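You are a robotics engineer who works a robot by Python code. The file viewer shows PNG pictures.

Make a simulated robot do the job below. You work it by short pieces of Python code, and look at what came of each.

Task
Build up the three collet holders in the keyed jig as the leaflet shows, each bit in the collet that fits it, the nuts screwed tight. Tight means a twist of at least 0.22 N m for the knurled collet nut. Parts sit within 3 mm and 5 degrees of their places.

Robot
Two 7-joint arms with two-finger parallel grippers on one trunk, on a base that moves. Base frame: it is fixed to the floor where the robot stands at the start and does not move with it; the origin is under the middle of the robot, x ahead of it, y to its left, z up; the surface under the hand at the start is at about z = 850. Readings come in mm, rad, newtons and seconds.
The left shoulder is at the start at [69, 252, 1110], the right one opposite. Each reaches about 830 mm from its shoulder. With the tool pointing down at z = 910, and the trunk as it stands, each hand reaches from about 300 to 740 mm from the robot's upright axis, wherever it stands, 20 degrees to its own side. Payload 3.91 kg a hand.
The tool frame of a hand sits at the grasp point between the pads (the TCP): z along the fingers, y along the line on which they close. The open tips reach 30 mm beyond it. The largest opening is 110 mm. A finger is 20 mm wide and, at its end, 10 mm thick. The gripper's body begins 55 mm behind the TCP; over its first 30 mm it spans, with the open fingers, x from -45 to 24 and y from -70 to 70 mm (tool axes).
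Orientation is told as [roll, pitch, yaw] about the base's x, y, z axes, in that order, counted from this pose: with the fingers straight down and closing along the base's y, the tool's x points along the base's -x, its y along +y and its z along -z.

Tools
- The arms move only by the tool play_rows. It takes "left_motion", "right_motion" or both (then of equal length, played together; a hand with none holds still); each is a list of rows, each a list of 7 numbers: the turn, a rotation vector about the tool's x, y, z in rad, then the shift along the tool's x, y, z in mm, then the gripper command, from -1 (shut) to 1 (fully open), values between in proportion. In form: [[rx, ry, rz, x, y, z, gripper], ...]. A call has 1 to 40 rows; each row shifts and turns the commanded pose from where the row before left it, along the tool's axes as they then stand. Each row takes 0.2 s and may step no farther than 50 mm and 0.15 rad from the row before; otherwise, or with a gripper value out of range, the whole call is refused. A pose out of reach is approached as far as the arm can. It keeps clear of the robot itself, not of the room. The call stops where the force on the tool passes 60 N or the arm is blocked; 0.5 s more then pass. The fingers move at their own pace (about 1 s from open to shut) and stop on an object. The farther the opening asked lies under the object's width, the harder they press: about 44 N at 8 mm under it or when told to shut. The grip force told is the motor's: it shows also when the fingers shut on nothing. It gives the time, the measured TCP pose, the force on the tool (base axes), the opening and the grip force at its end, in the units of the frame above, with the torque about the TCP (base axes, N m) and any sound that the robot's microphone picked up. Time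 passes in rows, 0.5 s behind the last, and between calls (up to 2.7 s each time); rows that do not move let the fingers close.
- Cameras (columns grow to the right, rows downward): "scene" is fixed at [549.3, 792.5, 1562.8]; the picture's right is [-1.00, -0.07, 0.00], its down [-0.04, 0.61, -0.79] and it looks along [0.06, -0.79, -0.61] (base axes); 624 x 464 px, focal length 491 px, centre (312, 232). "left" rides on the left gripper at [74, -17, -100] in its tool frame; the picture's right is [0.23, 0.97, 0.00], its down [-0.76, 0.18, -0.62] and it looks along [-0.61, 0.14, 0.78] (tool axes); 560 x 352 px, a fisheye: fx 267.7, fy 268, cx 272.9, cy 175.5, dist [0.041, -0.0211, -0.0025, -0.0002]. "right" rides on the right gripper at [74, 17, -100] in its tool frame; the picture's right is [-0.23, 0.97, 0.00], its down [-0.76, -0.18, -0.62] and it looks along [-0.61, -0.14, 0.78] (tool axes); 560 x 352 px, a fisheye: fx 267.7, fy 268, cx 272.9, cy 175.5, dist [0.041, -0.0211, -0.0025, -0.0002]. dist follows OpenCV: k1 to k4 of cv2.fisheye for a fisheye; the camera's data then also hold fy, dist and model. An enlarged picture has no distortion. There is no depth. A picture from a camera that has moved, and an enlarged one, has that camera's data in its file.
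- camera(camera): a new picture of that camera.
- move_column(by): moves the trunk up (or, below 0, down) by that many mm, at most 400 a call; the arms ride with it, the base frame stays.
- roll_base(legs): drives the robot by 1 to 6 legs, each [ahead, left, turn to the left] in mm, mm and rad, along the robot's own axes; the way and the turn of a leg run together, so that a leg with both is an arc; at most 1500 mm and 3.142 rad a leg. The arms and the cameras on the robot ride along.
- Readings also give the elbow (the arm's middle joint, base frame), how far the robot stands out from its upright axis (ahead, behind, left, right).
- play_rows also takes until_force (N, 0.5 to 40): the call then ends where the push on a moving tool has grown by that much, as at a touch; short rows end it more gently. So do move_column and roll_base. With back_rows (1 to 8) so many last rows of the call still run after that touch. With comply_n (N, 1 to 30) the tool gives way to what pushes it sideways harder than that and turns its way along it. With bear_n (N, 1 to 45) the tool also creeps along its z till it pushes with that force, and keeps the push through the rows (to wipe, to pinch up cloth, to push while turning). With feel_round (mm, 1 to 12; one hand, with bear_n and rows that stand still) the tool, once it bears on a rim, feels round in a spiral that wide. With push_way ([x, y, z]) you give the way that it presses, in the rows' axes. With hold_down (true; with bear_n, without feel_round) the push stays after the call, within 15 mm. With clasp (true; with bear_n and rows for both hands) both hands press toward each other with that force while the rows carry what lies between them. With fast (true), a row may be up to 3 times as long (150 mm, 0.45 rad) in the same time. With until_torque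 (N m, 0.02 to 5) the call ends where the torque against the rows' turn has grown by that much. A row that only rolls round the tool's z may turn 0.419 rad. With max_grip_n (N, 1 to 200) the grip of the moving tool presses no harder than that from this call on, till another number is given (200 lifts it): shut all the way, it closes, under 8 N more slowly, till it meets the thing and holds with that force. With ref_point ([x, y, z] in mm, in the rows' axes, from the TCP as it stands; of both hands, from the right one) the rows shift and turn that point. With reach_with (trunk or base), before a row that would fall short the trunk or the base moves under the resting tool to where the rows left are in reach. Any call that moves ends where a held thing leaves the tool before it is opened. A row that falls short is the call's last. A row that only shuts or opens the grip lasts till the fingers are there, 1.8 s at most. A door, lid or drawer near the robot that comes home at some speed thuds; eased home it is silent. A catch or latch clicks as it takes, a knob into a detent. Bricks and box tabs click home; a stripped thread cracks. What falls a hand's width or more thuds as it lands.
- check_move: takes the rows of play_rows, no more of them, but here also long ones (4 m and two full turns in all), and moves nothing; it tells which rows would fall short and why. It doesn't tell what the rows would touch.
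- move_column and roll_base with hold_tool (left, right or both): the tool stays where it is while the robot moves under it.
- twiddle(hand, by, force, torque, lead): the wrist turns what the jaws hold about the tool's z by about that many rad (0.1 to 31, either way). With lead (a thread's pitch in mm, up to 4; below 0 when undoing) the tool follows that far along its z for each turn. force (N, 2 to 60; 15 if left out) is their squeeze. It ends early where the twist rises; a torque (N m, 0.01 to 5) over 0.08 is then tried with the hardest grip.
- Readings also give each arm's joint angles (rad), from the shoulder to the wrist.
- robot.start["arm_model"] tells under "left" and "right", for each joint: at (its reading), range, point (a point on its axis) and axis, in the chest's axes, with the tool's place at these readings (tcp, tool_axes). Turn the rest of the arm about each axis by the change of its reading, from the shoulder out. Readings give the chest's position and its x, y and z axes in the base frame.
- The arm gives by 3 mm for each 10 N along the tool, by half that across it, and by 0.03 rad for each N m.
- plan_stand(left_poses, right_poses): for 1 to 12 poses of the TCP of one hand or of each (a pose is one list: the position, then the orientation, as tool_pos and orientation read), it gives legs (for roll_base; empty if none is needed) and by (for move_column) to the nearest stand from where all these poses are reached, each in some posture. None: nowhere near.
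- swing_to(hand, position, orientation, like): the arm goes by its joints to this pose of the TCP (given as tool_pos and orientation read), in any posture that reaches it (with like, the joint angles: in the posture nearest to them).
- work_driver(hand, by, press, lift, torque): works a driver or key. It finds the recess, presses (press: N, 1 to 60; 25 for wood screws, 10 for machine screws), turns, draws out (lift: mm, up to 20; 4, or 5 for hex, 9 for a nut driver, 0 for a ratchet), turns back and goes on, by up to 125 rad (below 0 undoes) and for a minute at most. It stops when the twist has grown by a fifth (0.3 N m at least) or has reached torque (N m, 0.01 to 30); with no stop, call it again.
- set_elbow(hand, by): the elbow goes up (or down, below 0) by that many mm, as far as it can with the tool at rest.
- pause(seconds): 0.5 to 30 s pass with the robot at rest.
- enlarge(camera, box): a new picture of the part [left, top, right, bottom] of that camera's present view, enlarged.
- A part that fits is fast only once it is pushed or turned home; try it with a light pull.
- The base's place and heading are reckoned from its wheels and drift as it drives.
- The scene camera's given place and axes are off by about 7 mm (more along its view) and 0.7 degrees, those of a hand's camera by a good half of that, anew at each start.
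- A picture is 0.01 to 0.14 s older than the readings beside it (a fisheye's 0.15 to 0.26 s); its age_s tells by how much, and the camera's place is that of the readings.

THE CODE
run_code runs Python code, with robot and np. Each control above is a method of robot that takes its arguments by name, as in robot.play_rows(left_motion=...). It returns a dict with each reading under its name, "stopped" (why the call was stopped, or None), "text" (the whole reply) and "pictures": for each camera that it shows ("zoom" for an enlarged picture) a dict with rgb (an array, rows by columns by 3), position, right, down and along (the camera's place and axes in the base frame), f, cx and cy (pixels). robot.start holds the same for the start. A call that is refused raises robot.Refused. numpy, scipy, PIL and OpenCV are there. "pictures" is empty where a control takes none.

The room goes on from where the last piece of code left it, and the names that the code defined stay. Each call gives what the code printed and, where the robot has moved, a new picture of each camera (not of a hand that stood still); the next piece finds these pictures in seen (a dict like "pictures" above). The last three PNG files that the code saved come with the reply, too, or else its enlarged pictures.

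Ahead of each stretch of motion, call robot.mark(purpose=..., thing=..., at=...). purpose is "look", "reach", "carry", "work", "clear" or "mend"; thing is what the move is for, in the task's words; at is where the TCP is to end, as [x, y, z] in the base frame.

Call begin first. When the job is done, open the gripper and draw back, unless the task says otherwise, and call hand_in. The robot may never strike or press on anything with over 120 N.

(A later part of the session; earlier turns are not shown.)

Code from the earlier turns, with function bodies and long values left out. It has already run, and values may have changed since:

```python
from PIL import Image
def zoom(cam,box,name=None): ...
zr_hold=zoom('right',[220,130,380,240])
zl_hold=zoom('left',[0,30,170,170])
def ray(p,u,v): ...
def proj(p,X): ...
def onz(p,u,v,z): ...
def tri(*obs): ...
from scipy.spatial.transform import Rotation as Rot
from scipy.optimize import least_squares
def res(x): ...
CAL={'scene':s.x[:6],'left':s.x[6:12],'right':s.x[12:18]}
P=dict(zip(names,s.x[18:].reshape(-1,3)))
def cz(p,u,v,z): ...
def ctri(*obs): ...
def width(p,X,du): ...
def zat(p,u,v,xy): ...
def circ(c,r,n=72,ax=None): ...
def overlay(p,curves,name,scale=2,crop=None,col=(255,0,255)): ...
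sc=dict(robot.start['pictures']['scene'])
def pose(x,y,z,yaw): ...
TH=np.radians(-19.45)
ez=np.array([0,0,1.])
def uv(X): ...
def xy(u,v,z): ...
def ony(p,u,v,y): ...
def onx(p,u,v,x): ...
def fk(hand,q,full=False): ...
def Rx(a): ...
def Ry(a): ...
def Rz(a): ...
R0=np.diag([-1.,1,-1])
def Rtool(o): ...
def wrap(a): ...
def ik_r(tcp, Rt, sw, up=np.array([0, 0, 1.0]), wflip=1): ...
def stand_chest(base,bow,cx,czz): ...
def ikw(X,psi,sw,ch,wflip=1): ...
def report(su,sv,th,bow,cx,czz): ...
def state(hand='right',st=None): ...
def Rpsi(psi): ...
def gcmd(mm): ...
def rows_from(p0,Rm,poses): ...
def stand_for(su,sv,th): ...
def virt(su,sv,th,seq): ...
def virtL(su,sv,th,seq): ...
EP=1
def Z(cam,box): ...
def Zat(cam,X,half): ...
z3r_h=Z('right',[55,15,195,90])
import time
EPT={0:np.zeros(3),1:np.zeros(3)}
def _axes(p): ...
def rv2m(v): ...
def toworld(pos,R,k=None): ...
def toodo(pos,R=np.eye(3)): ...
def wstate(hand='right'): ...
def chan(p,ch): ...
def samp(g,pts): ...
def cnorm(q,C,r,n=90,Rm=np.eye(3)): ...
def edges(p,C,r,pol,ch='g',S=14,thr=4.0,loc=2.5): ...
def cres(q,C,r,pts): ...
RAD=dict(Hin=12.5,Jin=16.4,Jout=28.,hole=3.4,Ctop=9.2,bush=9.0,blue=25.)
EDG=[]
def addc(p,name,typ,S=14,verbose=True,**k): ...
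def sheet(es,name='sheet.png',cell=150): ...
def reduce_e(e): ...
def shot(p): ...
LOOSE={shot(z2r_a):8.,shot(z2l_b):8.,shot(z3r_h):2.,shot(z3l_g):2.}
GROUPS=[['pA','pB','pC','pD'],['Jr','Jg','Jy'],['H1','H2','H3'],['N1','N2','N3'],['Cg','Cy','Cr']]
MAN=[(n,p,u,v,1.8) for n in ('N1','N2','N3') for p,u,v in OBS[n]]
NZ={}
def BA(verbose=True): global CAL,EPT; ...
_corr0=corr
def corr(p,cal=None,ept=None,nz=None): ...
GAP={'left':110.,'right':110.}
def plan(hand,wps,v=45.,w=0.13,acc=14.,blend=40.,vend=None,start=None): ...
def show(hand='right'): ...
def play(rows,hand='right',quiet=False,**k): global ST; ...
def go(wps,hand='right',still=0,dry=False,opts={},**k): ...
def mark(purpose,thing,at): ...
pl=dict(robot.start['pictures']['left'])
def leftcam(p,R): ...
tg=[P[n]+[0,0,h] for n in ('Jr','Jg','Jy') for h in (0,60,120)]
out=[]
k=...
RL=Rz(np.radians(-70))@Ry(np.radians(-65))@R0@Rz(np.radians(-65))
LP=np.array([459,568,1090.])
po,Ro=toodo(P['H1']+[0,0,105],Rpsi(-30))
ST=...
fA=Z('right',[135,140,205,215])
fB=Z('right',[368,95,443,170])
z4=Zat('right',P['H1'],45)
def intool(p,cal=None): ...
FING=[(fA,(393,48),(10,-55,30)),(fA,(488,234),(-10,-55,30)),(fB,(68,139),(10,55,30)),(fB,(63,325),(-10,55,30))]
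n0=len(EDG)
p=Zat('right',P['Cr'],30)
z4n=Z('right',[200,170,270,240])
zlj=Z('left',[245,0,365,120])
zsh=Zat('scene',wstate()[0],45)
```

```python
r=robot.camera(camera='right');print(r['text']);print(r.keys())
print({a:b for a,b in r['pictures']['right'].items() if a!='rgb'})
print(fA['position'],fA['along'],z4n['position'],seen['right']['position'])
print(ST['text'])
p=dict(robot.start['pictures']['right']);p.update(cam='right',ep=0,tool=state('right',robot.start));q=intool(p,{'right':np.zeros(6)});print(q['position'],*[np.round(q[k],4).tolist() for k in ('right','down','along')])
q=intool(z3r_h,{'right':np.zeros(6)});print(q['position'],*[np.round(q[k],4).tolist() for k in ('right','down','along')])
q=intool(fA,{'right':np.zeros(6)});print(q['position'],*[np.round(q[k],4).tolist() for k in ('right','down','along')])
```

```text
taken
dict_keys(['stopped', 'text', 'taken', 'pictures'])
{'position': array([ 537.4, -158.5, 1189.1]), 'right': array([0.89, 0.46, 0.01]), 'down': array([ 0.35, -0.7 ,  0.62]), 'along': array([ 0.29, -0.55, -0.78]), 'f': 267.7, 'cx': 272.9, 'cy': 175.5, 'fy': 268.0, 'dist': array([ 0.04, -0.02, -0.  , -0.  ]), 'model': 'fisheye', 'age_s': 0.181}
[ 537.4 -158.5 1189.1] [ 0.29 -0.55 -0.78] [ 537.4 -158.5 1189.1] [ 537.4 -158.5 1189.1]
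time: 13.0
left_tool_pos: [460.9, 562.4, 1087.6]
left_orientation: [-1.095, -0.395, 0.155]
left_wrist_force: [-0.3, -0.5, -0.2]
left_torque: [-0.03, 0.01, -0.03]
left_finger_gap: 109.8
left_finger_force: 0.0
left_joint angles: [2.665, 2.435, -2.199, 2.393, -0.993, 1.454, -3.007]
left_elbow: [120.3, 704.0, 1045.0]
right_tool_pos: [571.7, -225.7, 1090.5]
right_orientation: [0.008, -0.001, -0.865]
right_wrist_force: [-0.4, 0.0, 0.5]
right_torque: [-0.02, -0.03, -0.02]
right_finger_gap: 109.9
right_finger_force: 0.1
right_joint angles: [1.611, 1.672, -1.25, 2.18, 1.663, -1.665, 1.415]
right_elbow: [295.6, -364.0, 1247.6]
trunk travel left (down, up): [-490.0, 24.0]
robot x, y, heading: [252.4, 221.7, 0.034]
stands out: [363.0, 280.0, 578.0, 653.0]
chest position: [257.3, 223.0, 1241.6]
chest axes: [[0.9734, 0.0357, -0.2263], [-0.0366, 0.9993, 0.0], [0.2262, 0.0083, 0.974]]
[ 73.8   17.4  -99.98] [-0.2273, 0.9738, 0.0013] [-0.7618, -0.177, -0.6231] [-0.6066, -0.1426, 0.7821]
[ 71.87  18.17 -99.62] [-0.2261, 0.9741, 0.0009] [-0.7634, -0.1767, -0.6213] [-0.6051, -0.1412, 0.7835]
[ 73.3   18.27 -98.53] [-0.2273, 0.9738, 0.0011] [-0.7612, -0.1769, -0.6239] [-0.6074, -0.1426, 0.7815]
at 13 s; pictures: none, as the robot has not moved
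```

```python
ST=robot.pause(seconds=0.5);print(ST['time'],ST['right_tool_pos'],ST['right_orientation'],ST['right_joint angles'])
z5=Zat('right',P['H1'],45)
print(z5['position'],z4['position']);q=intool(z5,{'right':np.zeros(6)});print(q['position'],*[np.round(q[k],4).tolist() for k in ('right','down','along')])
for p in (z4,z5):
    e=edges(p,P['H1'],RAD['Hin'],1,S=30);e.update(name='H1',typ='Hin');reduce_e(e);print(e['uv']-[p['cx'],p['cy']],p['f'],e['C'])
```

```text
13.5 [571.6, -225.5, 1090.5] [0.007, 0.0, -0.862] [1.611, 1.672, -1.25, 2.18, 1.663, -1.665, 1.415]
[ 537.3 -158.4 1189.2] [ 537.4 -158.5 1189.1]
[ 73.27  18.33 -98.57] [-0.2295, 0.9733, -0.0003] [-0.7604, -0.1795, -0.6242] [-0.6076, -0.143, 0.7813]
[  13.5  -483.77] 1480.9 [ 574.67 -222.64  985.64]
[   6.66 -480.32] 1484.6 [ 574.09 -223.45  985.64]
at 14 s; pictures: scene, 155_zoom.png
```

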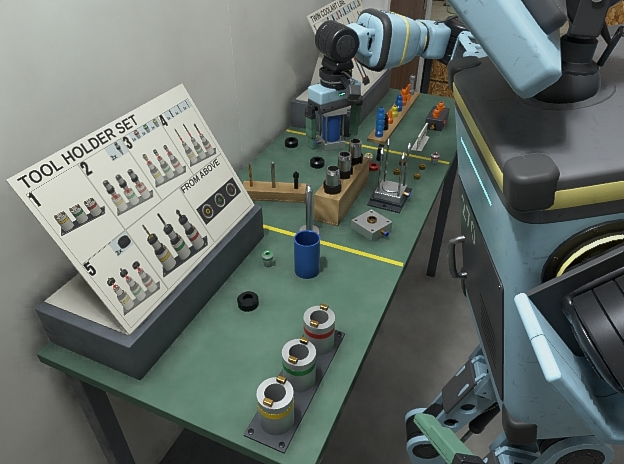

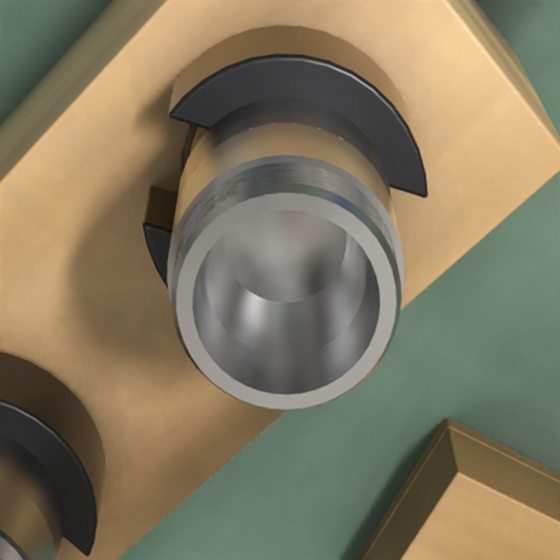

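```python
def _nom(sg):
    a=np.radians(13.135);r=np.array([-sg*np.sin(a),np.cos(a),0]);h=np.array([-np.cos(a),-sg*np.sin(a),0]);s_,c_=0.6229,np.sqrt(1-0.6229**2)
    al=s_*h+c_*ez;return np.array([73.8,sg*17.22,-100.]),np.stack([r,np.cross(al,r),al],1)
NOM={'right':_nom(1),'left':_nom(-1)};print(NOM)
def intool(p,cal=None):
    c=(cal or CAL)[p['cam']];t,R=NOM[p['cam']];q={a:p[a] for a in ('f','cx','cy','fy','dist','model') if a in p};q['cx']-=.5;q['cy']-=.5
    q['position']=t+R@c[:3];q['right'],q['down'],q['along']=(R@rv2m(c[3:])).T;return q
def corr(p,cal=None,ept=None,nz='auto'):
    if isinstance(nz,str): nz=NZ.get(shot(p))
    q=_corr0(p,cal,ept,nz);q['cx']-=0.5;q['cy']-=0.5;return q
def truetool(p):
    q=corr(p);k=intool(p);Rq=np.stack([q['right'],q['down'],q['along']],1);Rk=np.stack([k['right'],k['down'],k['along']],1)
    R=Rq@Rk.T;return q['position']-R@k['position'],R
SIGC,SIGT=1.0,0.7
zr_hold['tool']=state('right',robot.start);zl_hold['tool']=state('left',robot.start)
EXTRA=[lambda cal,PP:np.concatenate([(proj(intool(p,cal),X)[0]-px)/4. for p,px,X in FING])]
def BA(verbose=True):
    global CAL,EPT
    for e in EDG:
        if 'uv' not in e: reduce_e(e)
    ob=[(e['name'],e['p'],e['uv'][0],e['uv'][1],(0.3 if e['n']>60 else 0.6)*max(1,e['rpx']/70),e) for e in EDG]+[m+(None,) for m in MAN]
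    nm=sorted({o[0] for o in ob});eps=[k for k in EPT if k];tys=sorted({e['typ'] for e in EDG})
    rep={}
    for o in ob:
        if shot(o[1]) not in rep or 'tool' not in rep[shot(o[1])]: rep[shot(o[1])]=o[1]
    allsh=list(rep);shs=[s for s in allsh if s[0]!='scene']
    dt={s:rep[s]['tool'][0]+rep[s]['tool'][1]@NOM[s[0]][0]-rep[s]['position'] for s in shs if 'tool' in rep[s]}
    i1=18+3*len(eps);i2=i1+3*len(nm);i3=i2+6*len(shs)
    si=np.array([allsh.index(shot(o[1])) for o in ob]);ni=np.array([nm.index(o[0]) for o in ob])
    F=np.array([o[1]['f'] for o in ob]);CC=np.array([[o[1]['cx'],o[1]['cy']] for o in ob]);UV=np.array([o[2:4] for o in ob],float);SG=np.array([o[4] for o in ob])
    ne=len(EDG);ti=np.array([tys.index(e['typ']) for e in EDG]);RP=np.array([e['rpx'] for e in EDG]);P0=np.array([P[n] for n in nm])
    LS=np.array([LOOSE.get(s,1) for s in shs])[:,None];DT=np.array([dt.get(s,np.zeros(3)) for s in shs]);HT=np.array([s in dt for s in shs])[:,None];cache={}
    def un(x):
        return {'scene':x[:6],'left':x[6:12],'right':x[12:18]},{0:np.zeros(3),**{k:x[18+3*i:21+3*i] for i,k in enumerate(eps)}},x[i1:i2].reshape(-1,3),dict(zip(shs,x[i2:i3].reshape(-1,6))),x[i3:]
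    def res(x):
        cal,ept,PP,nz,rad=un(x);qs=[]
        for s in allsh:
            key=cal[s[0]].tobytes()+ept[rep[s].get('ep',0)].tobytes()+(nz[s].tobytes() if s in nz else b'')
            if cache.get(s,(0,))[0]!=key:cache[s]=(key,_corr0(rep[s],cal,ept,nz.get(s)))
            qs.append(cache[s][1])
        pos=np.array([q['position'] for q in qs]);RR=np.array([[q['right'],q['down'],q['along']] for q in qs])
        c=np.einsum('nij,nj->ni',RR[si],PP[ni]-pos[si])
        r=[((CC+F[:,None]*c[:,:2]/c[:,2:]-0.5-UV)/SG[:,None]).ravel(),(rad[ti]*F[:ne]/c[:ne,2]-RP)/0.4]
        r+=[x[:3]/[5,5,8],x[3:6]/0.009,x[6:9]/[3,3,4],x[9:12]/0.005,x[12:15]/[3,3,4],x[15:18]/0.005,((PP-P0)/30).ravel()]
        for k in eps:r.append(ept[k]/[10,10,0.03])
        N=x[i2:i3].reshape(-1,6);r+=[(N[:,:3]/SIGC/np.sqrt(LS)).ravel(),(N[:,3:]/0.001/LS).ravel(),(HT*(N[:,:3]-DT)/SIGT/np.sqrt(LS)).ravel()]
        for g in GROUPS:
            zz=np.array([PP[nm.index(n),2] for n in g if n in nm])
            if len(zz)>1:r.append((zz-zz.mean())/0.1)
        for f in EXTRA:r.append(np.atleast_1d(f(cal,dict(zip(nm,PP)))))
        return np.concatenate(r)
    x0=np.concatenate([CAL['scene'],CAL['left'],CAL['right']]+[EPT[k] for k in eps]+[P[n] for n in nm]+[NZ.get(s,np.zeros(6)) for s in shs]+[[RAD[t] for t in tys]])
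    x=x0.copy();h=np.full(len(x),1e-6)
    for it in range(5):
        f=res(x)
        if it<3:J=np.stack([(res(x+np.eye(1,len(x),i)[0]*h)-f)/h[i] for i in range(len(x))],1)
        w=1/np.sqrt(1+(f/2.5)**2);H=J.T@(J*w[:,None]);x=x-np.linalg.solve(H,J.T@(w*f))
    f=res(x)
    CAL,EPT,PP,nz,rad=un(x);P.update(dict(zip(nm,PP)));NZ.update(nz);RAD.update(dict(zip(tys,rad)))
    sd=np.sqrt(np.diag(np.linalg.inv(H)))
    rr=f[:2*len(ob)].reshape(-1,2)*SG[:,None]
    print('chi2',round(f@f,1),len(f),'rms',np.sqrt((rr[:ne]**2).mean()).round(2),'bad',[(i,ob[i][0],rr[i].round(1)) for i in range(len(ob)) if np.abs(rr[i]).max()>3*SG[i]])
    if verbose:
        for i,c in enumerate(('scene','left','right')): print(c,CAL[c][:3],np.degrees(CAL[c][3:]),'sd',sd[6*i:6*i+3],np.degrees(sd[6*i+3:6*i+6]))
        print({k:(v[:2],round(float(v[2]),4)) for k,v in EPT.items() if k},{t:round(float(RAD[t]),2) for t in tys})
        for i,n in enumerate(nm):
            if n[0] not in 'pb':print(n,P[n],uv(P[n])[:2],sd[i1+3*i:i1+3*i+3])
    for k in shs[-12 if verbose>1 else -2:]:print(k[0],np.array(k[1:]),'cam err',-nz[k][:3],'tool err',dt[k]-nz[k][:3] if k in dt else None,'mrad',nz[k][3:]*1000)
LOOSE[shot(z4)]=5.
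n0=len(EDG)
addc(z5,'H1','Hin',S=30)
p=Zat('right',P['H2'],40);addc(p,'H2','Hin',S=30)
p=Zat('right',P['Cr'],30);addc(p,'Cr','Ctop',S=30)
p=Zat('right',P['pA'],30);addc(p,'pA','hole',S=30)
z5bits=Z('right',[290,115,400,215]);z5n=Z('right',[200,170,270,240])
t=time.time();BA(2);print(time.time()-t)
for p,px,X in FING:
    o,d=ray(intool(p),*px);print(X,o+d*(30-o[2])/d[2])
print(truetool(z5)[0],wstate()[0])
```

```text
{'right': (array([  73.8 ,   17.22, -100.  ]), array([[-0.23, -0.76, -0.61],
       [ 0.97, -0.18, -0.14],
       [ 0.  , -0.62,  0.78]])), 'left': (array([  73.8 ,  -17.22, -100.  ]), array([[ 0.23, -0.76, -0.61],
       [ 0.97,  0.18,  0.14],
       [ 0.  , -0.62,  0.78]]))}
   right H1 Hin 74 9.5 [6. 7.];   right H2 Hin 90 11.8 [8. 4.];   right Cr Ctop 90 12.0 [ 9. -2.];   right pA hole 89 12.0 [13. 10.];chi2 90.0 463 rms 0.09 bad []
scene [ 7.12 -2.4  -5.42] [ 0.45 -0.25 -0.4 ] sd [2.04 1.14 1.89] [0.05 0.09 0.08]
left [ 1.37  1.14 -1.93] [-0.19 -0.28  0.06] sd [0.82 0.98 0.78] [0.09 0.1  0.09]
right [-3.44 -2.36  2.25] [-0.31 -0.15  0.08] sd [0.26 0.27 0.43] [0.08 0.08 0.09]
{1: (array([-0.84,  2.37]), 0.0033)} {'Ctop': 9.63, 'Hin': 12.85, 'Jin': 16.47, 'Jout': 27.95, 'blue': 25.03, 'hole': 3.7}
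Cg [702.35 -22.69 883.34] [669.82 212.47] [0.98 0.97 0.72]
Cr [ 279.33 -516.01  883.32] [ 435.21 -393.55] [0.78 0.77 0.73]
Cy [ 475.34 -494.24  883.3 ] [ 612.79 -307.75] [0.86 0.71 0.73]
H1 [ 570.53 -223.76  986.83] [612.47 -21.01] [0.77 0.66 0.61]
H2 [ 544.73 -297.05  986.8 ] [612.55 -98.71] [0.76 0.62 0.61]
H3 [ 518.87 -370.35  986.82] [ 612.58 -176.44] [0.78 0.61 0.62]
Jg [602.73 274.84 925.14] [476.82 459.85] [1.22 1.17 0.66]
Jr [574.48 194.99 925.12] [476.77 375.15] [1.11 1.05 0.66]
Jy [631.04 354.72 925.15] [476.92 544.6 ] [1.34 1.29 0.67]
N1 [723.97 101.42 868.73] [648.88 336.71] [1.26 1.32 1.01]
N2 [ 624.24 -479.22  868.73] [ 748.19 -244.01] [1.23 1.34 1.01]
N3 [ 714.72 -599.46  868.73] [ 873.55 -327.26] [1.42 1.61 1.01]
right [ 249.9 -269.2 1275.7] cam err [ 0.08 -0.07  0.04] tool err [ 0.08 -0.25  0.06] mrad [ 0.8  -0.46  0.08]
right [ 251.4 -268.7 1389.3] cam err [0.71 0.18 1.38] tool err None mrad [ 1.52  2.07 -0.88]
right [ 512.6  -37.  1390.2] cam err [0.26 0.26 0.06] tool err [-1.63 -0.76  0.45] mrad [ 0.74 -0.7  -1.58]
left [ 358.1   14.3 1252.7] cam err [-0.28  0.27  0.34] tool err [-0.37  0.08 -0.9 ] mrad [-0.38 -0.46 -0.13]
left [ 360.9   15.1 1364.9] cam err [ 3.52  1.02 -3.31] tool err None mrad [ 1.04 -4.76 -3.45]
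left [ 608.7  249.2 1367.5] cam err [-0.84 -1.18  1.02] tool err [-0.72  0.34  0.71] mrad [ 0.22 -1.77 -0.51]
right [ 537.4 -158.5 1189.1] cam err [ 1.74  0.53 -1.74] tool err [ 0.6   0.22 -0.28] mrad [-2.66  0.55  0.17]
left [ 358.6  629.4 1116.7] cam err [0.96 0.84 1.18] tool err [ 0.22 -0.27  0.09] mrad [ 0.38  0.59 -0.5 ]
right [ 537.3 -158.4 1189.2] cam err [ 0.98  0.34 -1.33] tool err [-0.22  0.02  0.09] mrad [-0.49  1.13  0.49]
0.1627039909362793
(10, -55, 30) [  9.58 -54.95  30.  ]
(-10, -55, 30) [-10.02 -55.31  30.  ]
(10, 55, 30) [10.04 55.05 30.  ]
(-10, 55, 30) [-9.61 55.02 30.  ]
[ 572.34 -222.31 1090.52] [ 572.25 -222.06 1090.5 ]
at 14 s; pictures: 162_zoom.png, 163_zoom.png, 164_zoom.png
```

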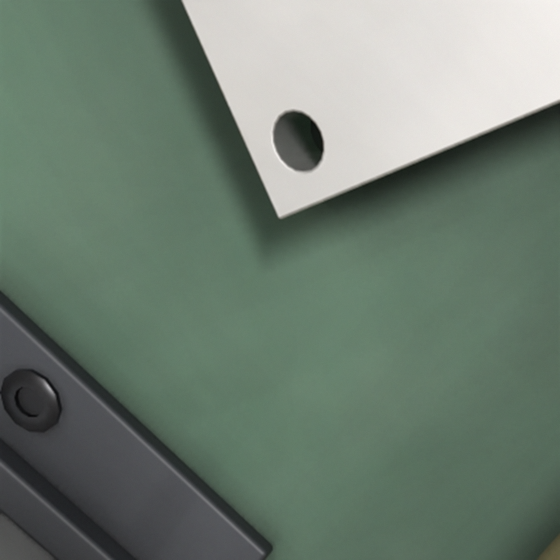

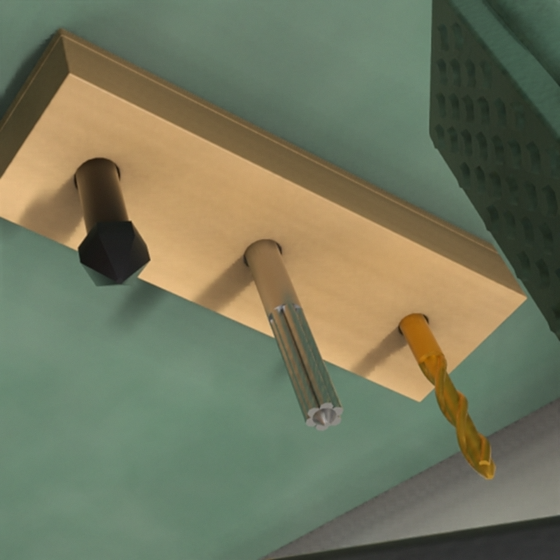

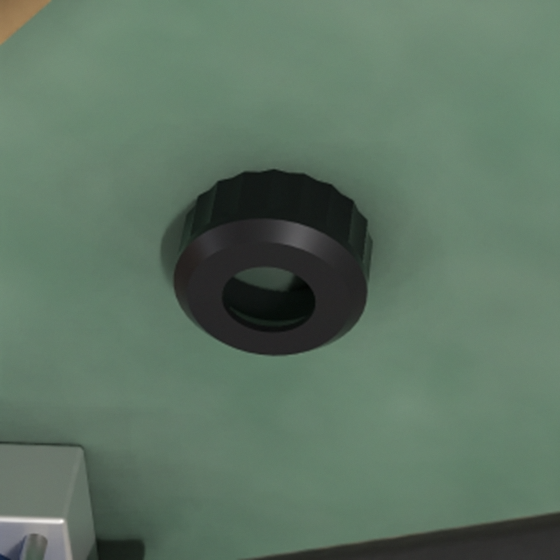

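```python
G1=np.array([*P['H1'][:2],983.5])
rows,_=plan('right',[(G1+[0,0,50],Rpsi(-30),52),(G1,Rpsi(-30),52)],v=30,acc=10,vend=5)
rows2,_=plan('right',[(G1+[0,0,125],Rpsi(-30)),(xy(565,80,1112),None),(xy(520,300,1105),None),(P['Jy']+[0,0,155],Rpsi(30))],start=(G1,Rpsi(-30)))
print(len(rows),len(rows2),robot.check_move(right_motion=rows+rows2)['text'])
mark('reach','first collet holder',G1)
go([(G1+[0,0,50],Rpsi(-30),52),(G1,Rpsi(-30),52)],v=30,acc=10,vend=5,still=1)
def tcirc(p,C,r,pol,ch='g',S=25,fixr=True,thr=3.0,Rm=np.eye(3)):
    """fit a circle (normal along tool z) in the tool frame"""
    global corr
    q=intool(p);_c=corr;corr=lambda *a,**k:q
    try: e=edges(p,np.array(C,float),r,pol,ch,S=S,thr=thr,loc=4)
    finally: corr=_c
    if e is None: return None,None
    s=least_squares(lambda x:cres(q,x,r,e['pts']),np.array(C,float),loss='soft_l1',f_scale=0.5)
    e['rms']=np.sqrt(np.mean(s.fun**2));return s.x,e
def w2t(X):
    t,R=wstate();return R.T@(np.array(X)-t)
zg=Zat('right',P['H1'],55)
X,e=tcirc(zg,w2t(P['H1']),RAD['Hin'],1);print(w2t(P['H1']),X,e['n'],e['rms'])
```

```text
8 20 every row is in reach
t 15.5 stop None | pos [ 569.56 -224.97  984.7 ] uv [611.96 -22.47] psi -30.3 tilt [-0.23  0.17] | F [0.2, -0.4, 0.8] T [-0.01, -0.01, 0.01] gap 51.5 0.0 
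  q [1.41, 1.66, -1.414, 2.169, 1.466, -1.367, 1.429] elbow [ 402. -237. 1241.] chest [257.3, 223.1, 1241.6]
  >> right joints allow a turn about the tool's z of: [1.571, -4.363]
  err [-0.97 -1.21  1.2 ] 9 rows
[ 0.3   1.51 -2.13] [ 0.41  0.34 -1.07] 90 0.1843068669623468
at 15 s; pictures: scene, right, 169_zoom.png
```

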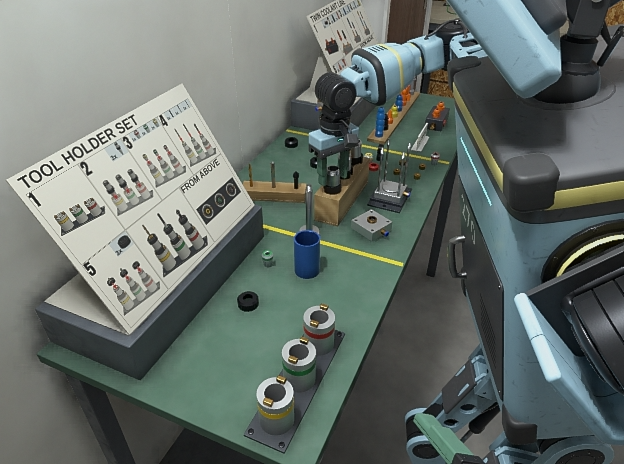

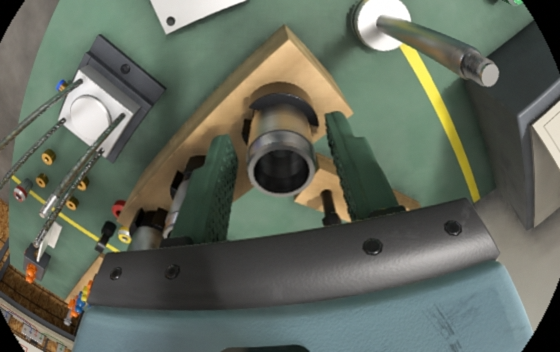

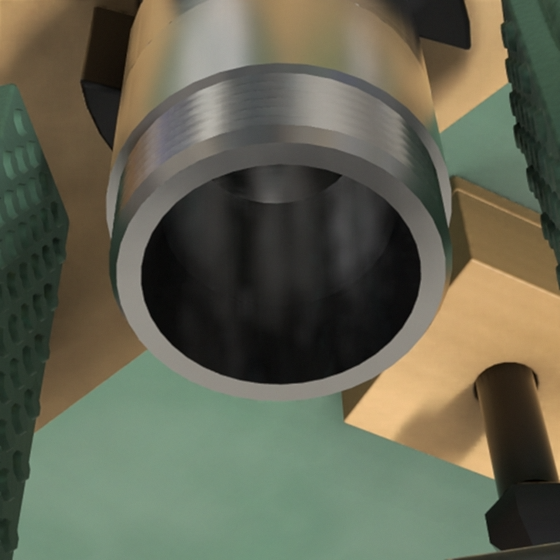

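```python
addc(zg,'H1','Hin',S=30);addc(Zat('right',P['pD'],22),'pD','hole',S=30)
play([[0]*6+[-1]])
zg2=Zat('right',P['H1'],55);X,e=tcirc(zg2,X,RAD['Hin'],1);print(X,e['n'],e['rms'])
if 29<ST['right_finger_gap']<36:
    mark('carry','first collet holder',P['Jy']+[0,0,60])
    g=wstate()[0]
    go([(g+[0,0,128],Rpsi(-30.3)),(xy(565,80,1115),None),(xy(520,300,1105),None),(P['Jy']+[0,0,150],Rpsi(29.8))],still=1,blend=[0,35,100,100,0],acc=12,vend=8)
    zg3=Z('right',[225,60,345,210]);X,e=tcirc(zg3,X,RAD['Hin'],1);print(X,e['n'],e['rms'])
    zs=Zat('scene',P['Jy']+[0,0,45],45);zl=Zat('left',P['Jy']+[0,0,70],65)
```

```text
right H1 Hin 90 11.1 [ 3. -3.];  none pD hole
t 16.0 stop None | pos [ 569.76 -224.87  984.6 ] uv [612.12 -22.31] psi -30.3 tilt [-0.34  0.17] | F [1.0, 1.3, -0.1] T [-0.02, 0.04, -0.06] gap 33.6 43.3 
  q [1.41, 1.658, -1.414, 2.169, 1.466, -1.367, 1.429] elbow [ 402. -237. 1241.] chest [257.3, 223.1, 1241.6]
  >> left_mean force: [0.08, -0.13, -0.01]
  >> right_mean force: [-0.22, 0.0, 0.34]
  >> right joints allow a turn about the tool's z of: [1.571, -4.363]
[ 0.44 -0.35 -2.  ] 90 0.20164076808663217
t 20.9 stop None | pos [ 629.11  356.24 1072.4 ] uv [474.59 545.39] psi 30.1 tilt [-0.46  0.06] | F [0.2, -0.3, -6.9] T [0.04, -0.01, -0.01] gap 33.6 44.0 
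  q [1.754, -0.098, -1.447, 1.478, 1.515, -1.7, 1.424] elbow [ 561.  248. 1227.] chest [257.3, 223.8, 1242.0]
  >> right joints allow a turn about the tool's z of: [1.571, -4.363]
  err [-1.93  1.52 -2.75] 21 rows
[ 0.37 -0.29 -1.97] 90 0.14610765018847688
at 21 s; pictures: scene, right, 178_zoom.png, 180_zoom.png, 182_zoom.png
```

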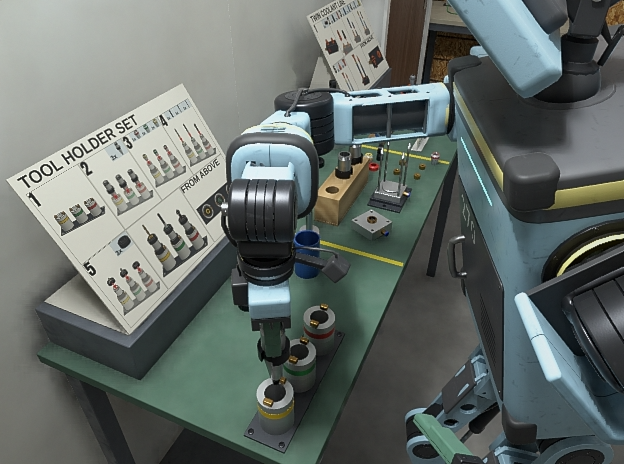

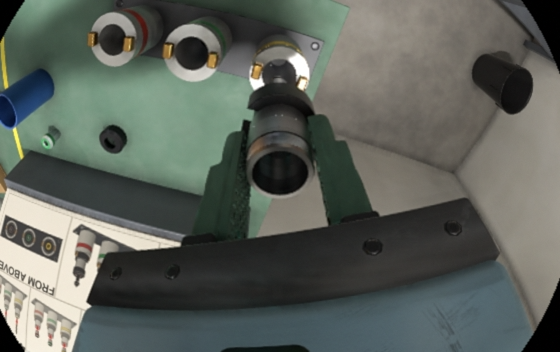

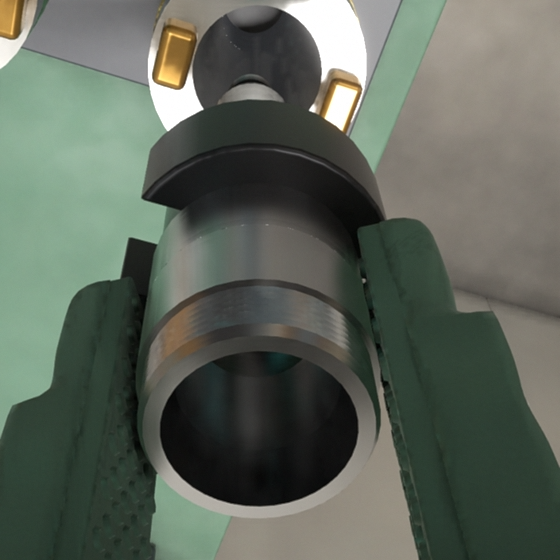

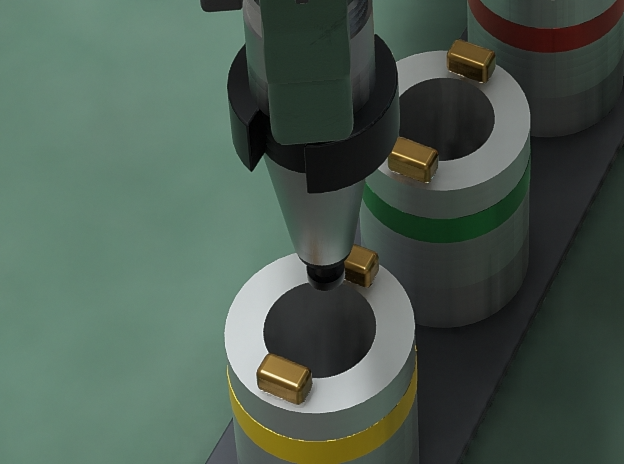

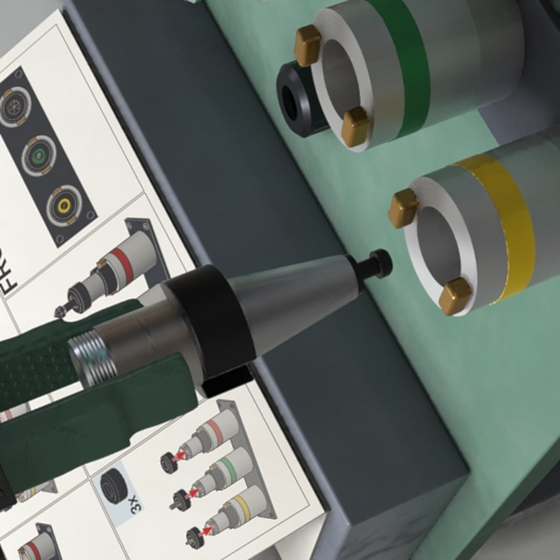

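```python
LOOSE[shot(zg)]=2.
def half_for(cam,X,r,k=1.5):
    t,R=wstate(cam) if cam!='scene' else (corr(sc)['position'],None)
    c=t+R@NOM[cam][0] if cam!='scene' else t
    return max(22,k*r*(268 if cam!='scene' else 491)/np.linalg.norm(X-c)+6)
def survey(items,cam='right',ba=1):
    n0=len(EDG);out={}
    for n in items:
        ty={'J':['Jin','Jout'],'H':['Hin'],'T':['Hin'],'C':['Ctop'],'K':['Ctop'],'p':['hole'],'b':['blue']}[n[0]]
        p=Zat(cam,P[n],half_for(cam,P[n],RAD[ty[-1]]));out[n]=p
        for t in ty: addc(p,n,t,S=30)
    print()
    if len(EDG)>n0: sheet(EDG[n0:])
    if ba: BA(ba-1)
    return out
o=survey(['Jr','Jg','Jy','Cg'],ba=2)
tp,tR=truetool(o['Jy']);print(tp,wstate()[0],np.degrees(Rot.from_matrix(tR@R0.T).as_euler('xyz')))
def holder_curves(top,ax,ang):
    Rm=Rot.align_vectors([ax],[[0,0,1]])[0].as_matrix();cs=[]
    for dz,r in ((0,12.85),(-39.5,23),(-59.5,23),(-109,8.8),(-129,5.5)): cs.append(top+circ([0,0,dz],r)@Rm.T)
    for s1 in (1,-1):
        for s2 in (1,-1):
            c=Rz(np.radians(ang))@[s1*21.4,s2*8.4,0];cs.append(top+np.array([c-[0,0,39.5],c-[0,0,59.5]])@Rm.T)
    return cs
cs=holder_curves(tp+tR@X,-tR[:,2],70.55)+[circ(P['Jy'],28)]
overlay(zs,cs,'a.png');overlay(zl,cs,'b.png')
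```

```text
right Jr Jin 77 10.0 [21. 12.];   right Jr Jout 83 10.8 [21. 13.];   right Jg Jin 84 11.6 [19. 13.];   right Jg Jout 82 11.2 [19. 14.];   right Jy Jin 63 7.6 [14. 11.];   right Jy Jout 57 6.7 [14. 12.];   right Cg Ctop 90 12.0 [30.  8.];
chi2 116.4 505 rms 0.1 bad []
scene [ 5.56 -1.09 -8.96] [ 0.46 -0.23 -0.38] sd [1.58 0.97 1.46] [0.04 0.07 0.06]
left [ 2.59  2.3  -2.18] [-0.16 -0.29  0.08] sd [0.72 0.83 0.7 ] [0.08 0.08 0.07]
right [-3.36 -2.25  1.86] [-0.3  -0.2   0.11] sd [0.22 0.26 0.42] [0.07 0.05 0.06]
{1: (array([-0.14,  2.89]), 0.0031)} {'Ctop': 9.67, 'Hin': 12.89, 'Jin': 16.55, 'Jout': 28.02, 'blue': 25.11, 'hole': 3.71}
Cg [703.78 -21.87 882.39] [670.9  213.73] [0.85 0.79 0.62]
Cr [ 279.03 -516.66  882.38] [ 435.15 -394.26] [0.74 0.7  0.63]
Cy [ 475.73 -494.93  882.36] [ 613.39 -308.28] [0.8  0.68 0.64]
H1 [ 571.39 -223.55  986.22] [613.22 -20.53] [0.72 0.6  0.54]
H2 [ 545.46 -297.08  986.2 ] [613.26 -98.49] [0.71 0.58 0.54]
H3 [ 519.48 -370.6   986.22] [ 613.24 -176.47] [0.73 0.59 0.55]
Jg [604.   276.69 924.22] [477.4  462.02] [0.97 0.91 0.56]
Jr [575.62 196.63 924.19] [477.29 377.08] [0.89 0.83 0.56]
Jy [632.4  356.75 924.25] [477.52 546.97] [1.05 0.99 0.56]
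N1 [725.51 102.67 867.75] [649.92 338.39] [1.12 1.14 0.93]
N2 [ 625.13 -479.92  867.76] [ 749.26 -244.38] [1.15 1.31 0.94]
N3 [ 715.85 -600.63  867.76] [ 875.   -327.99] [1.27 1.54 0.94]
right [ 536.3 -160.7 1083.8] cam err [ 0.51 -0.52 -0.95] tool err [-0.75 -0.65  0.1 ] mrad [ 0.25 -0.24  0.26]
right [ 557.1  356.2 1170.7] cam err [ 2.15  0.58 -1.71] tool err [-0.29  1.37 -0.08] mrad [-0.41  0.48 -1.41]
[ 630.29  355.47 1072.58] [ 629.85  356.65 1072.4 ] [-0.35 -0.04 10.58]
at 21 s; pictures: sheet.png, a.png, b.png
```

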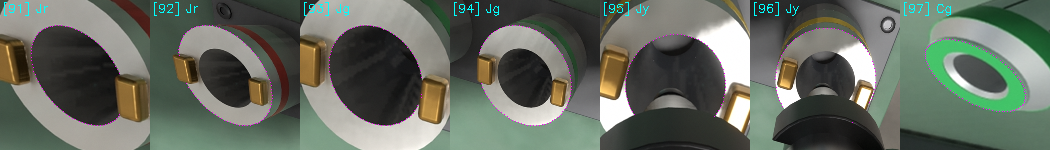

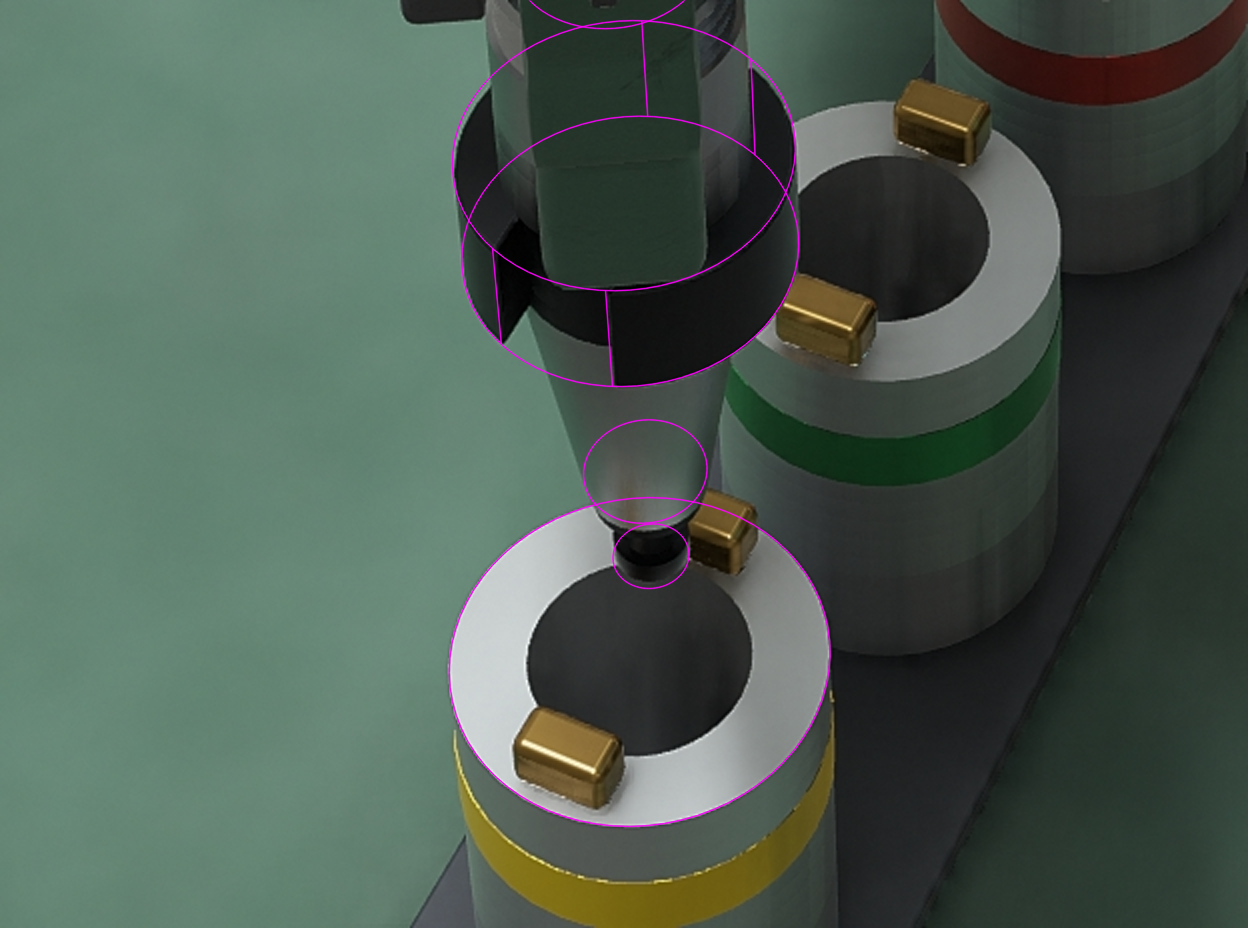

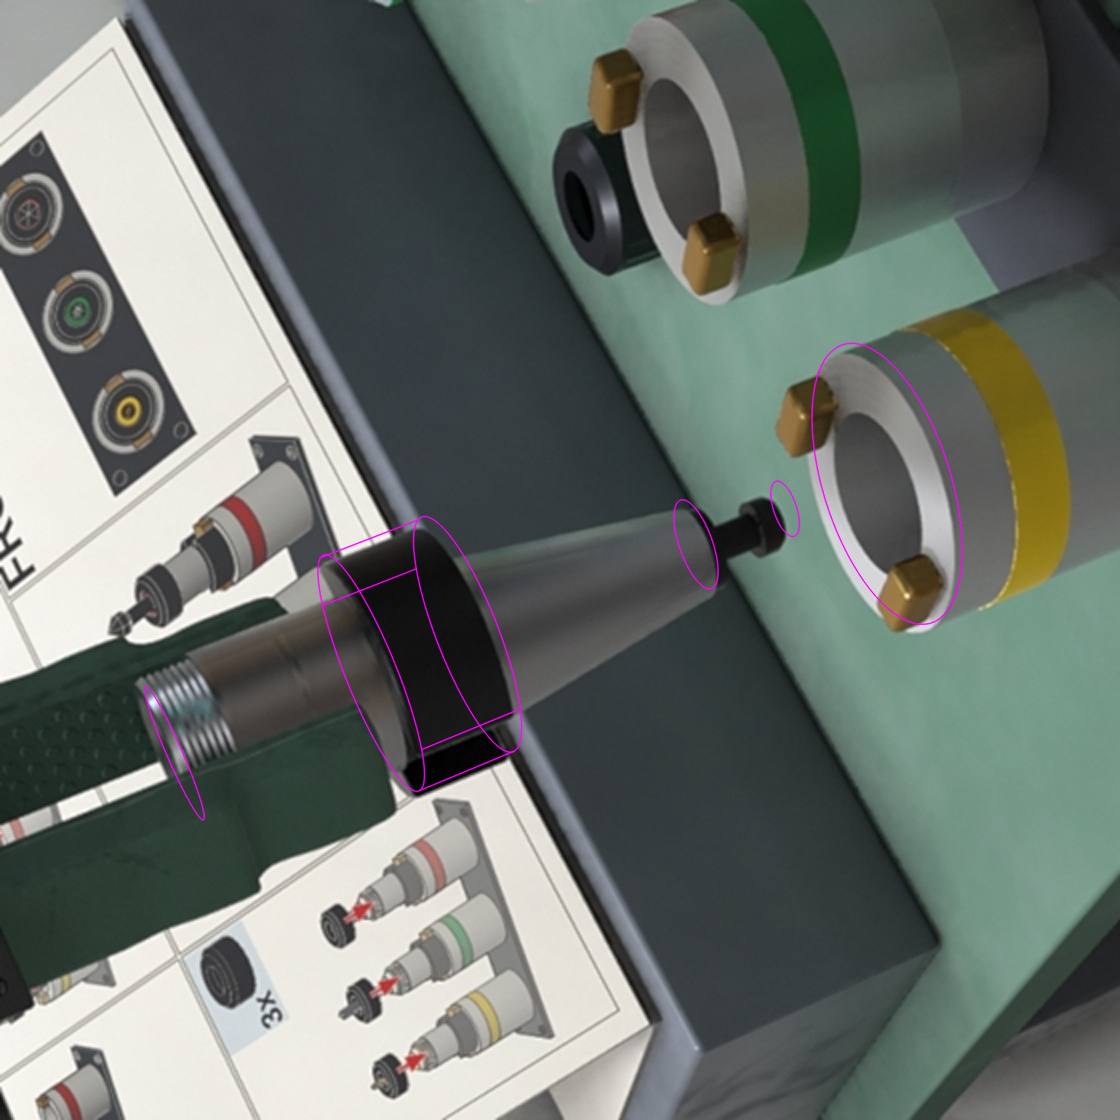

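```python
def down(mm,step,**k):
    n=int(np.ceil(mm/step));R=wstate()[1];d=R.T@np.array([0,0,-mm/n])
    return play([[0,0,0,*map(float,d),gcmd(GAP['right'])]]*n,**k)
Rg=Rpsi(30.0);fin=P['Jy']+[0,0,59.5]-Rg@X
go([(fin+[0,0,55],Rg),(fin+[0,0,13],Rg)],start=(tp,tR),v=25,acc=10,vend=6)
down(17,2.2,until_force=9)
print(fin)
zs=Zat('scene',P['Jy']+[0,0,20],40);zl=Zat('left',P['Jy']+[0,0,30],45)
```

```text
t 22.6 stop None | pos [635.05 356.67 993.8 ] uv [480.05 547.78] psi 30.1 tilt [ 0.17 -0.06] | F [-0.2, 0.7, -6.6] T [0.0, 0.0, 0.07] gap 33.6 44.2 
  q [1.634, -0.091, -1.553, 1.454, 1.407, -1.581, 1.398] elbow [ 559.  242. 1186.] chest [257.3, 223.8, 1242.0]
  >> right joints allow a turn about the tool's z of: [1.571, -4.363]
  err [ 2.34 -0.43 -0.98] 7 rows
t 24.9 stop stopped in row 8 (right hand): the force on the tool changed by as much as was asked; the commanded pose now lies on the row's line, as far along as the tool got | pos [633.05 357.66 982.9 ] uv [477.83 548.05] psi 30.1 tilt [ 0.17 -0.06] | F [0.7, 1.0, -4.6] T [-0.06, -0.03, 0.03] gap 33.6 44.0 
  q [1.614, -0.094, -1.566, 1.45, 1.388, -1.569, 1.4] elbow [ 559.  244. 1180.] chest [257.2, 223.7, 1242.0]
  >> right joints allow a turn about the tool's z of: [1.571, -4.363]
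  >> stopped in row 8 (right hand): the force on the tool changed by as much as was asked; the commanded pose now lies on the row's line, as far along as the tool got
[632.72 357.1  981.78]
at 25 s; pictures: scene, right, 196_zoom.png, 198_zoom.png
```

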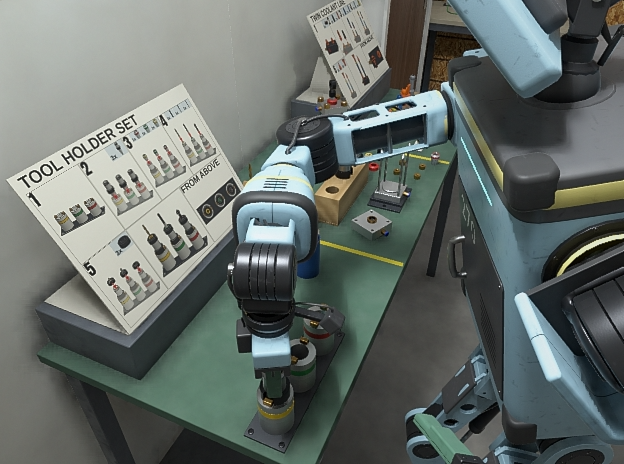

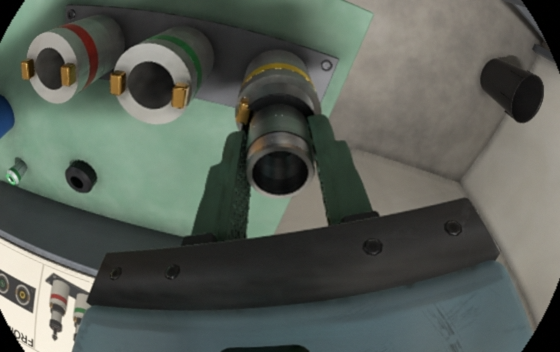

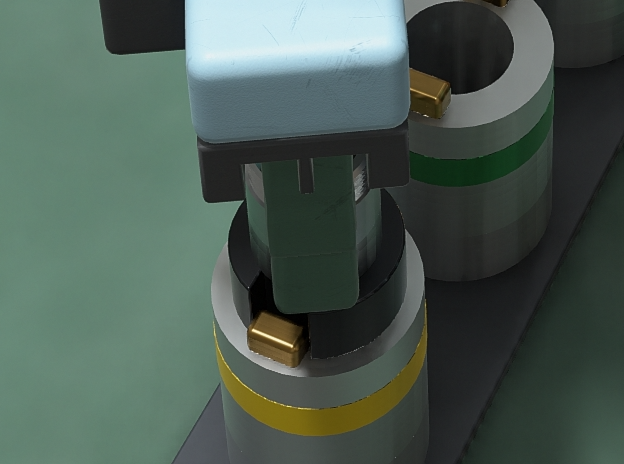

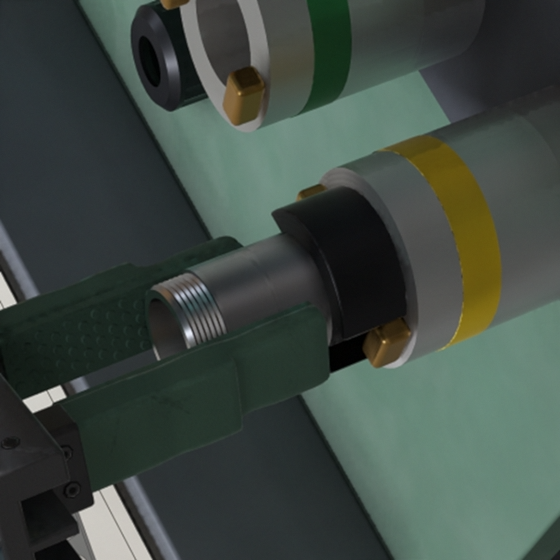

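```python
def apply_rows(p,R,rows):
    for r in rows: p=p+R@np.array(r[3:6]);R=R@rv2m(r[:3])
    return p,R
c=apply_rows(po,Ro,rows);print('cmd',toworld(*c)[0],'meas 569.56 -224.97 984.7 (+0.7,0.5)')
c=apply_rows(*c,rows_from(np.array([569.76,-224.87,984.6]),Rtool([np.radians(-.34),np.radians(.17),TH+np.radians(-30.3)]),[(np.array([631.04,354.72,1075.15]),Rpsi(29.8),0)]));print('cmd',toworld(*c)[0],'true',tp)
c=apply_rows(*c,rows_from(tp,tR,[(fin+[0,0,13],Rg,0)]));print('cmd',toworld(*c)[0],'meas 635.05 356.67 993.8',np.degrees(Rot.from_matrix(c[1]@R0.T).as_euler('xyz')))
CMD=[np.array([c[0][0],c[0][1],state()[0][2]]),c[1]]
LOG=[]
def wcmd(): return toworld(*CMD)
def eul(R): return np.degrees(Rot.from_matrix(R@R0.T).as_euler('xyz'))-[0,0,np.degrees(TH)]
import re
def play(rows,hand='right',quiet=False,**k):
    global ST
    ST=robot.play_rows(**{hand+'_motion':rows},**k);GAP[hand]=(rows[-1][6]+1)*55
    if hand=='right':
        m=re.search(r'in row (\d+)',ST['stopped'] or '')
        if m:
            i=int(m.group(1));p,R=apply_rows(*CMD,rows[:i]);d=R@np.array(rows[i-1][3:6]);GAP[hand]=(rows[i-1][6]+1)*55
            if np.linalg.norm(d)>0: d/=np.linalg.norm(d);p=p+d*((state()[0]-p)@d)
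            CMD[:]=p,R
        else: CMD[:]=apply_rows(*CMD,rows)
        LOG.append((CMD[0].copy(),CMD[1].copy(),ST))
    if not quiet: show(hand);print('  meas-cmd',state()[0]-CMD[0],eul(state()[1])-eul(CMD[1]))
    return ST
def go(wps,hand='right',still=0,dry=False,opts={},pre=[],post=[],**k):
    if hand=='right': k.setdefault('start',apply_rows(*wcmd(),pre))
    g0=GAP[hand]
    if pre: GAP[hand]=(pre[-1][6]+1)*55
    rows,poses=plan(hand,wps,**k);GAP[hand]=g0;rows=pre+rows+[[0]*6+[rows[-1][6]]]*still+post
    c=robot.check_move(**{hand+'_motion':rows})['text']
    if dry or 'every row is in reach' not in c: print('NOT MOVED',len(rows),c);return None
    play(rows,hand,**opts);print('  err',wstate(hand)[0]-poses[-1][0],len(rows),'rows');return ST
def grip(mm): return [[0,0,0,0,0,0,gcmd(mm)]]
def down(mm,step,**k):
    n=int(np.ceil(mm/step));d=CMD[1].T@np.array([0,0,-mm/n])
    return play([[0,0,0,*map(float,d),gcmd(GAP['right'])]]*n,**k)
G2=np.array([*P['H2'][:2],983.5]);g=wcmd()[0]
mark('clear','first collet holder',g+[0,0,60])
play(grip(52))
mark('reach','second collet holder',G2)
go([(g+[0,0,70],Rpsi(30)),(xy(530,290,1062),None),(xy(575,80,1062),None),(G2+[0,0,75],Rpsi(-50)),(G2,Rpsi(-50))],still=2,blend=[0,25,100,100,25,0],vend=5)
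zg=Zat('right',P['H2'],55)
X,e=tcirc(zg,w2t(P['H2']),RAD['Hin'],1);print(w2t(P['H2']),X,e['n'],e['rms'])
zs=Zat('scene',P['Jy']+[0,0,20],40)
```

```text
cmd [ 570.52 -225.1   983.66] meas 569.56 -224.97 984.7 (+0.7,0.5)
cmd [ 630.55  354.87 1072.55] true [ 630.29  355.47 1072.58]
cmd [632.92 356.73 994.76] meas 635.05 356.67 993.8 [ 0.17  0.01 10.25]
t 26.3 stop None | pos [634.15 357.07 982.8 ] uv [479.07 547.85] psi 30.1 tilt [ 0.17 -0.06] | F [-0.1, 0.7, 0.9] T [0.02, 0.03, -0.03] gap 51.9 0.0 
  q [1.613, -0.094, -1.566, 1.445, 1.388, -1.569, 1.395] elbow [ 559.  244. 1180.] chest [257.0, 223.6, 1242.1]
  >> left_mean force: [0.26, 0.01, 0.03]
  >> right_mean force: [-0.25, 0.01, -0.78]
  >> right joints allow a turn about the tool's z of: [1.571, -4.363]
  meas-cmd [ 1.23  0.33 -0.1 ] [-0.   -0.07  0.17]
t 31.6 stop None | pos [ 545.97 -297.41  982.8 ] uv [613.84 -98.64] psi -49.9 tilt [ 0.   -0.06] | F [0.1, -0.6, -0.3] T [0.0, 0.03, 0.02] gap 51.9 0.1 
  q [1.454, 1.808, -1.494, 2.059, 1.518, -1.302, 1.51] elbow [ 359. -255. 1256.] chest [257.6, 223.0, 1240.8]
  >> left_mean force: [0.09, 0.08, -0.05]
  >> right_mean force: [-0.1, -0.28, -0.21]
  >> right joints allow a turn about the tool's z of: [1.396, -4.363]
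  meas-cmd [ 0.5  -0.33 -0.7 ] [-0.   -0.06  0.13]
  err [ 0.5  -0.33 -0.7 ] 26 rows
[ 0.49 -0.35 -3.4 ] [ 0.91 -1.19 -3.61] 78 0.1382758363804252
at 32 s; pictures: scene, right, 204_zoom.png, 206_zoom.png
```

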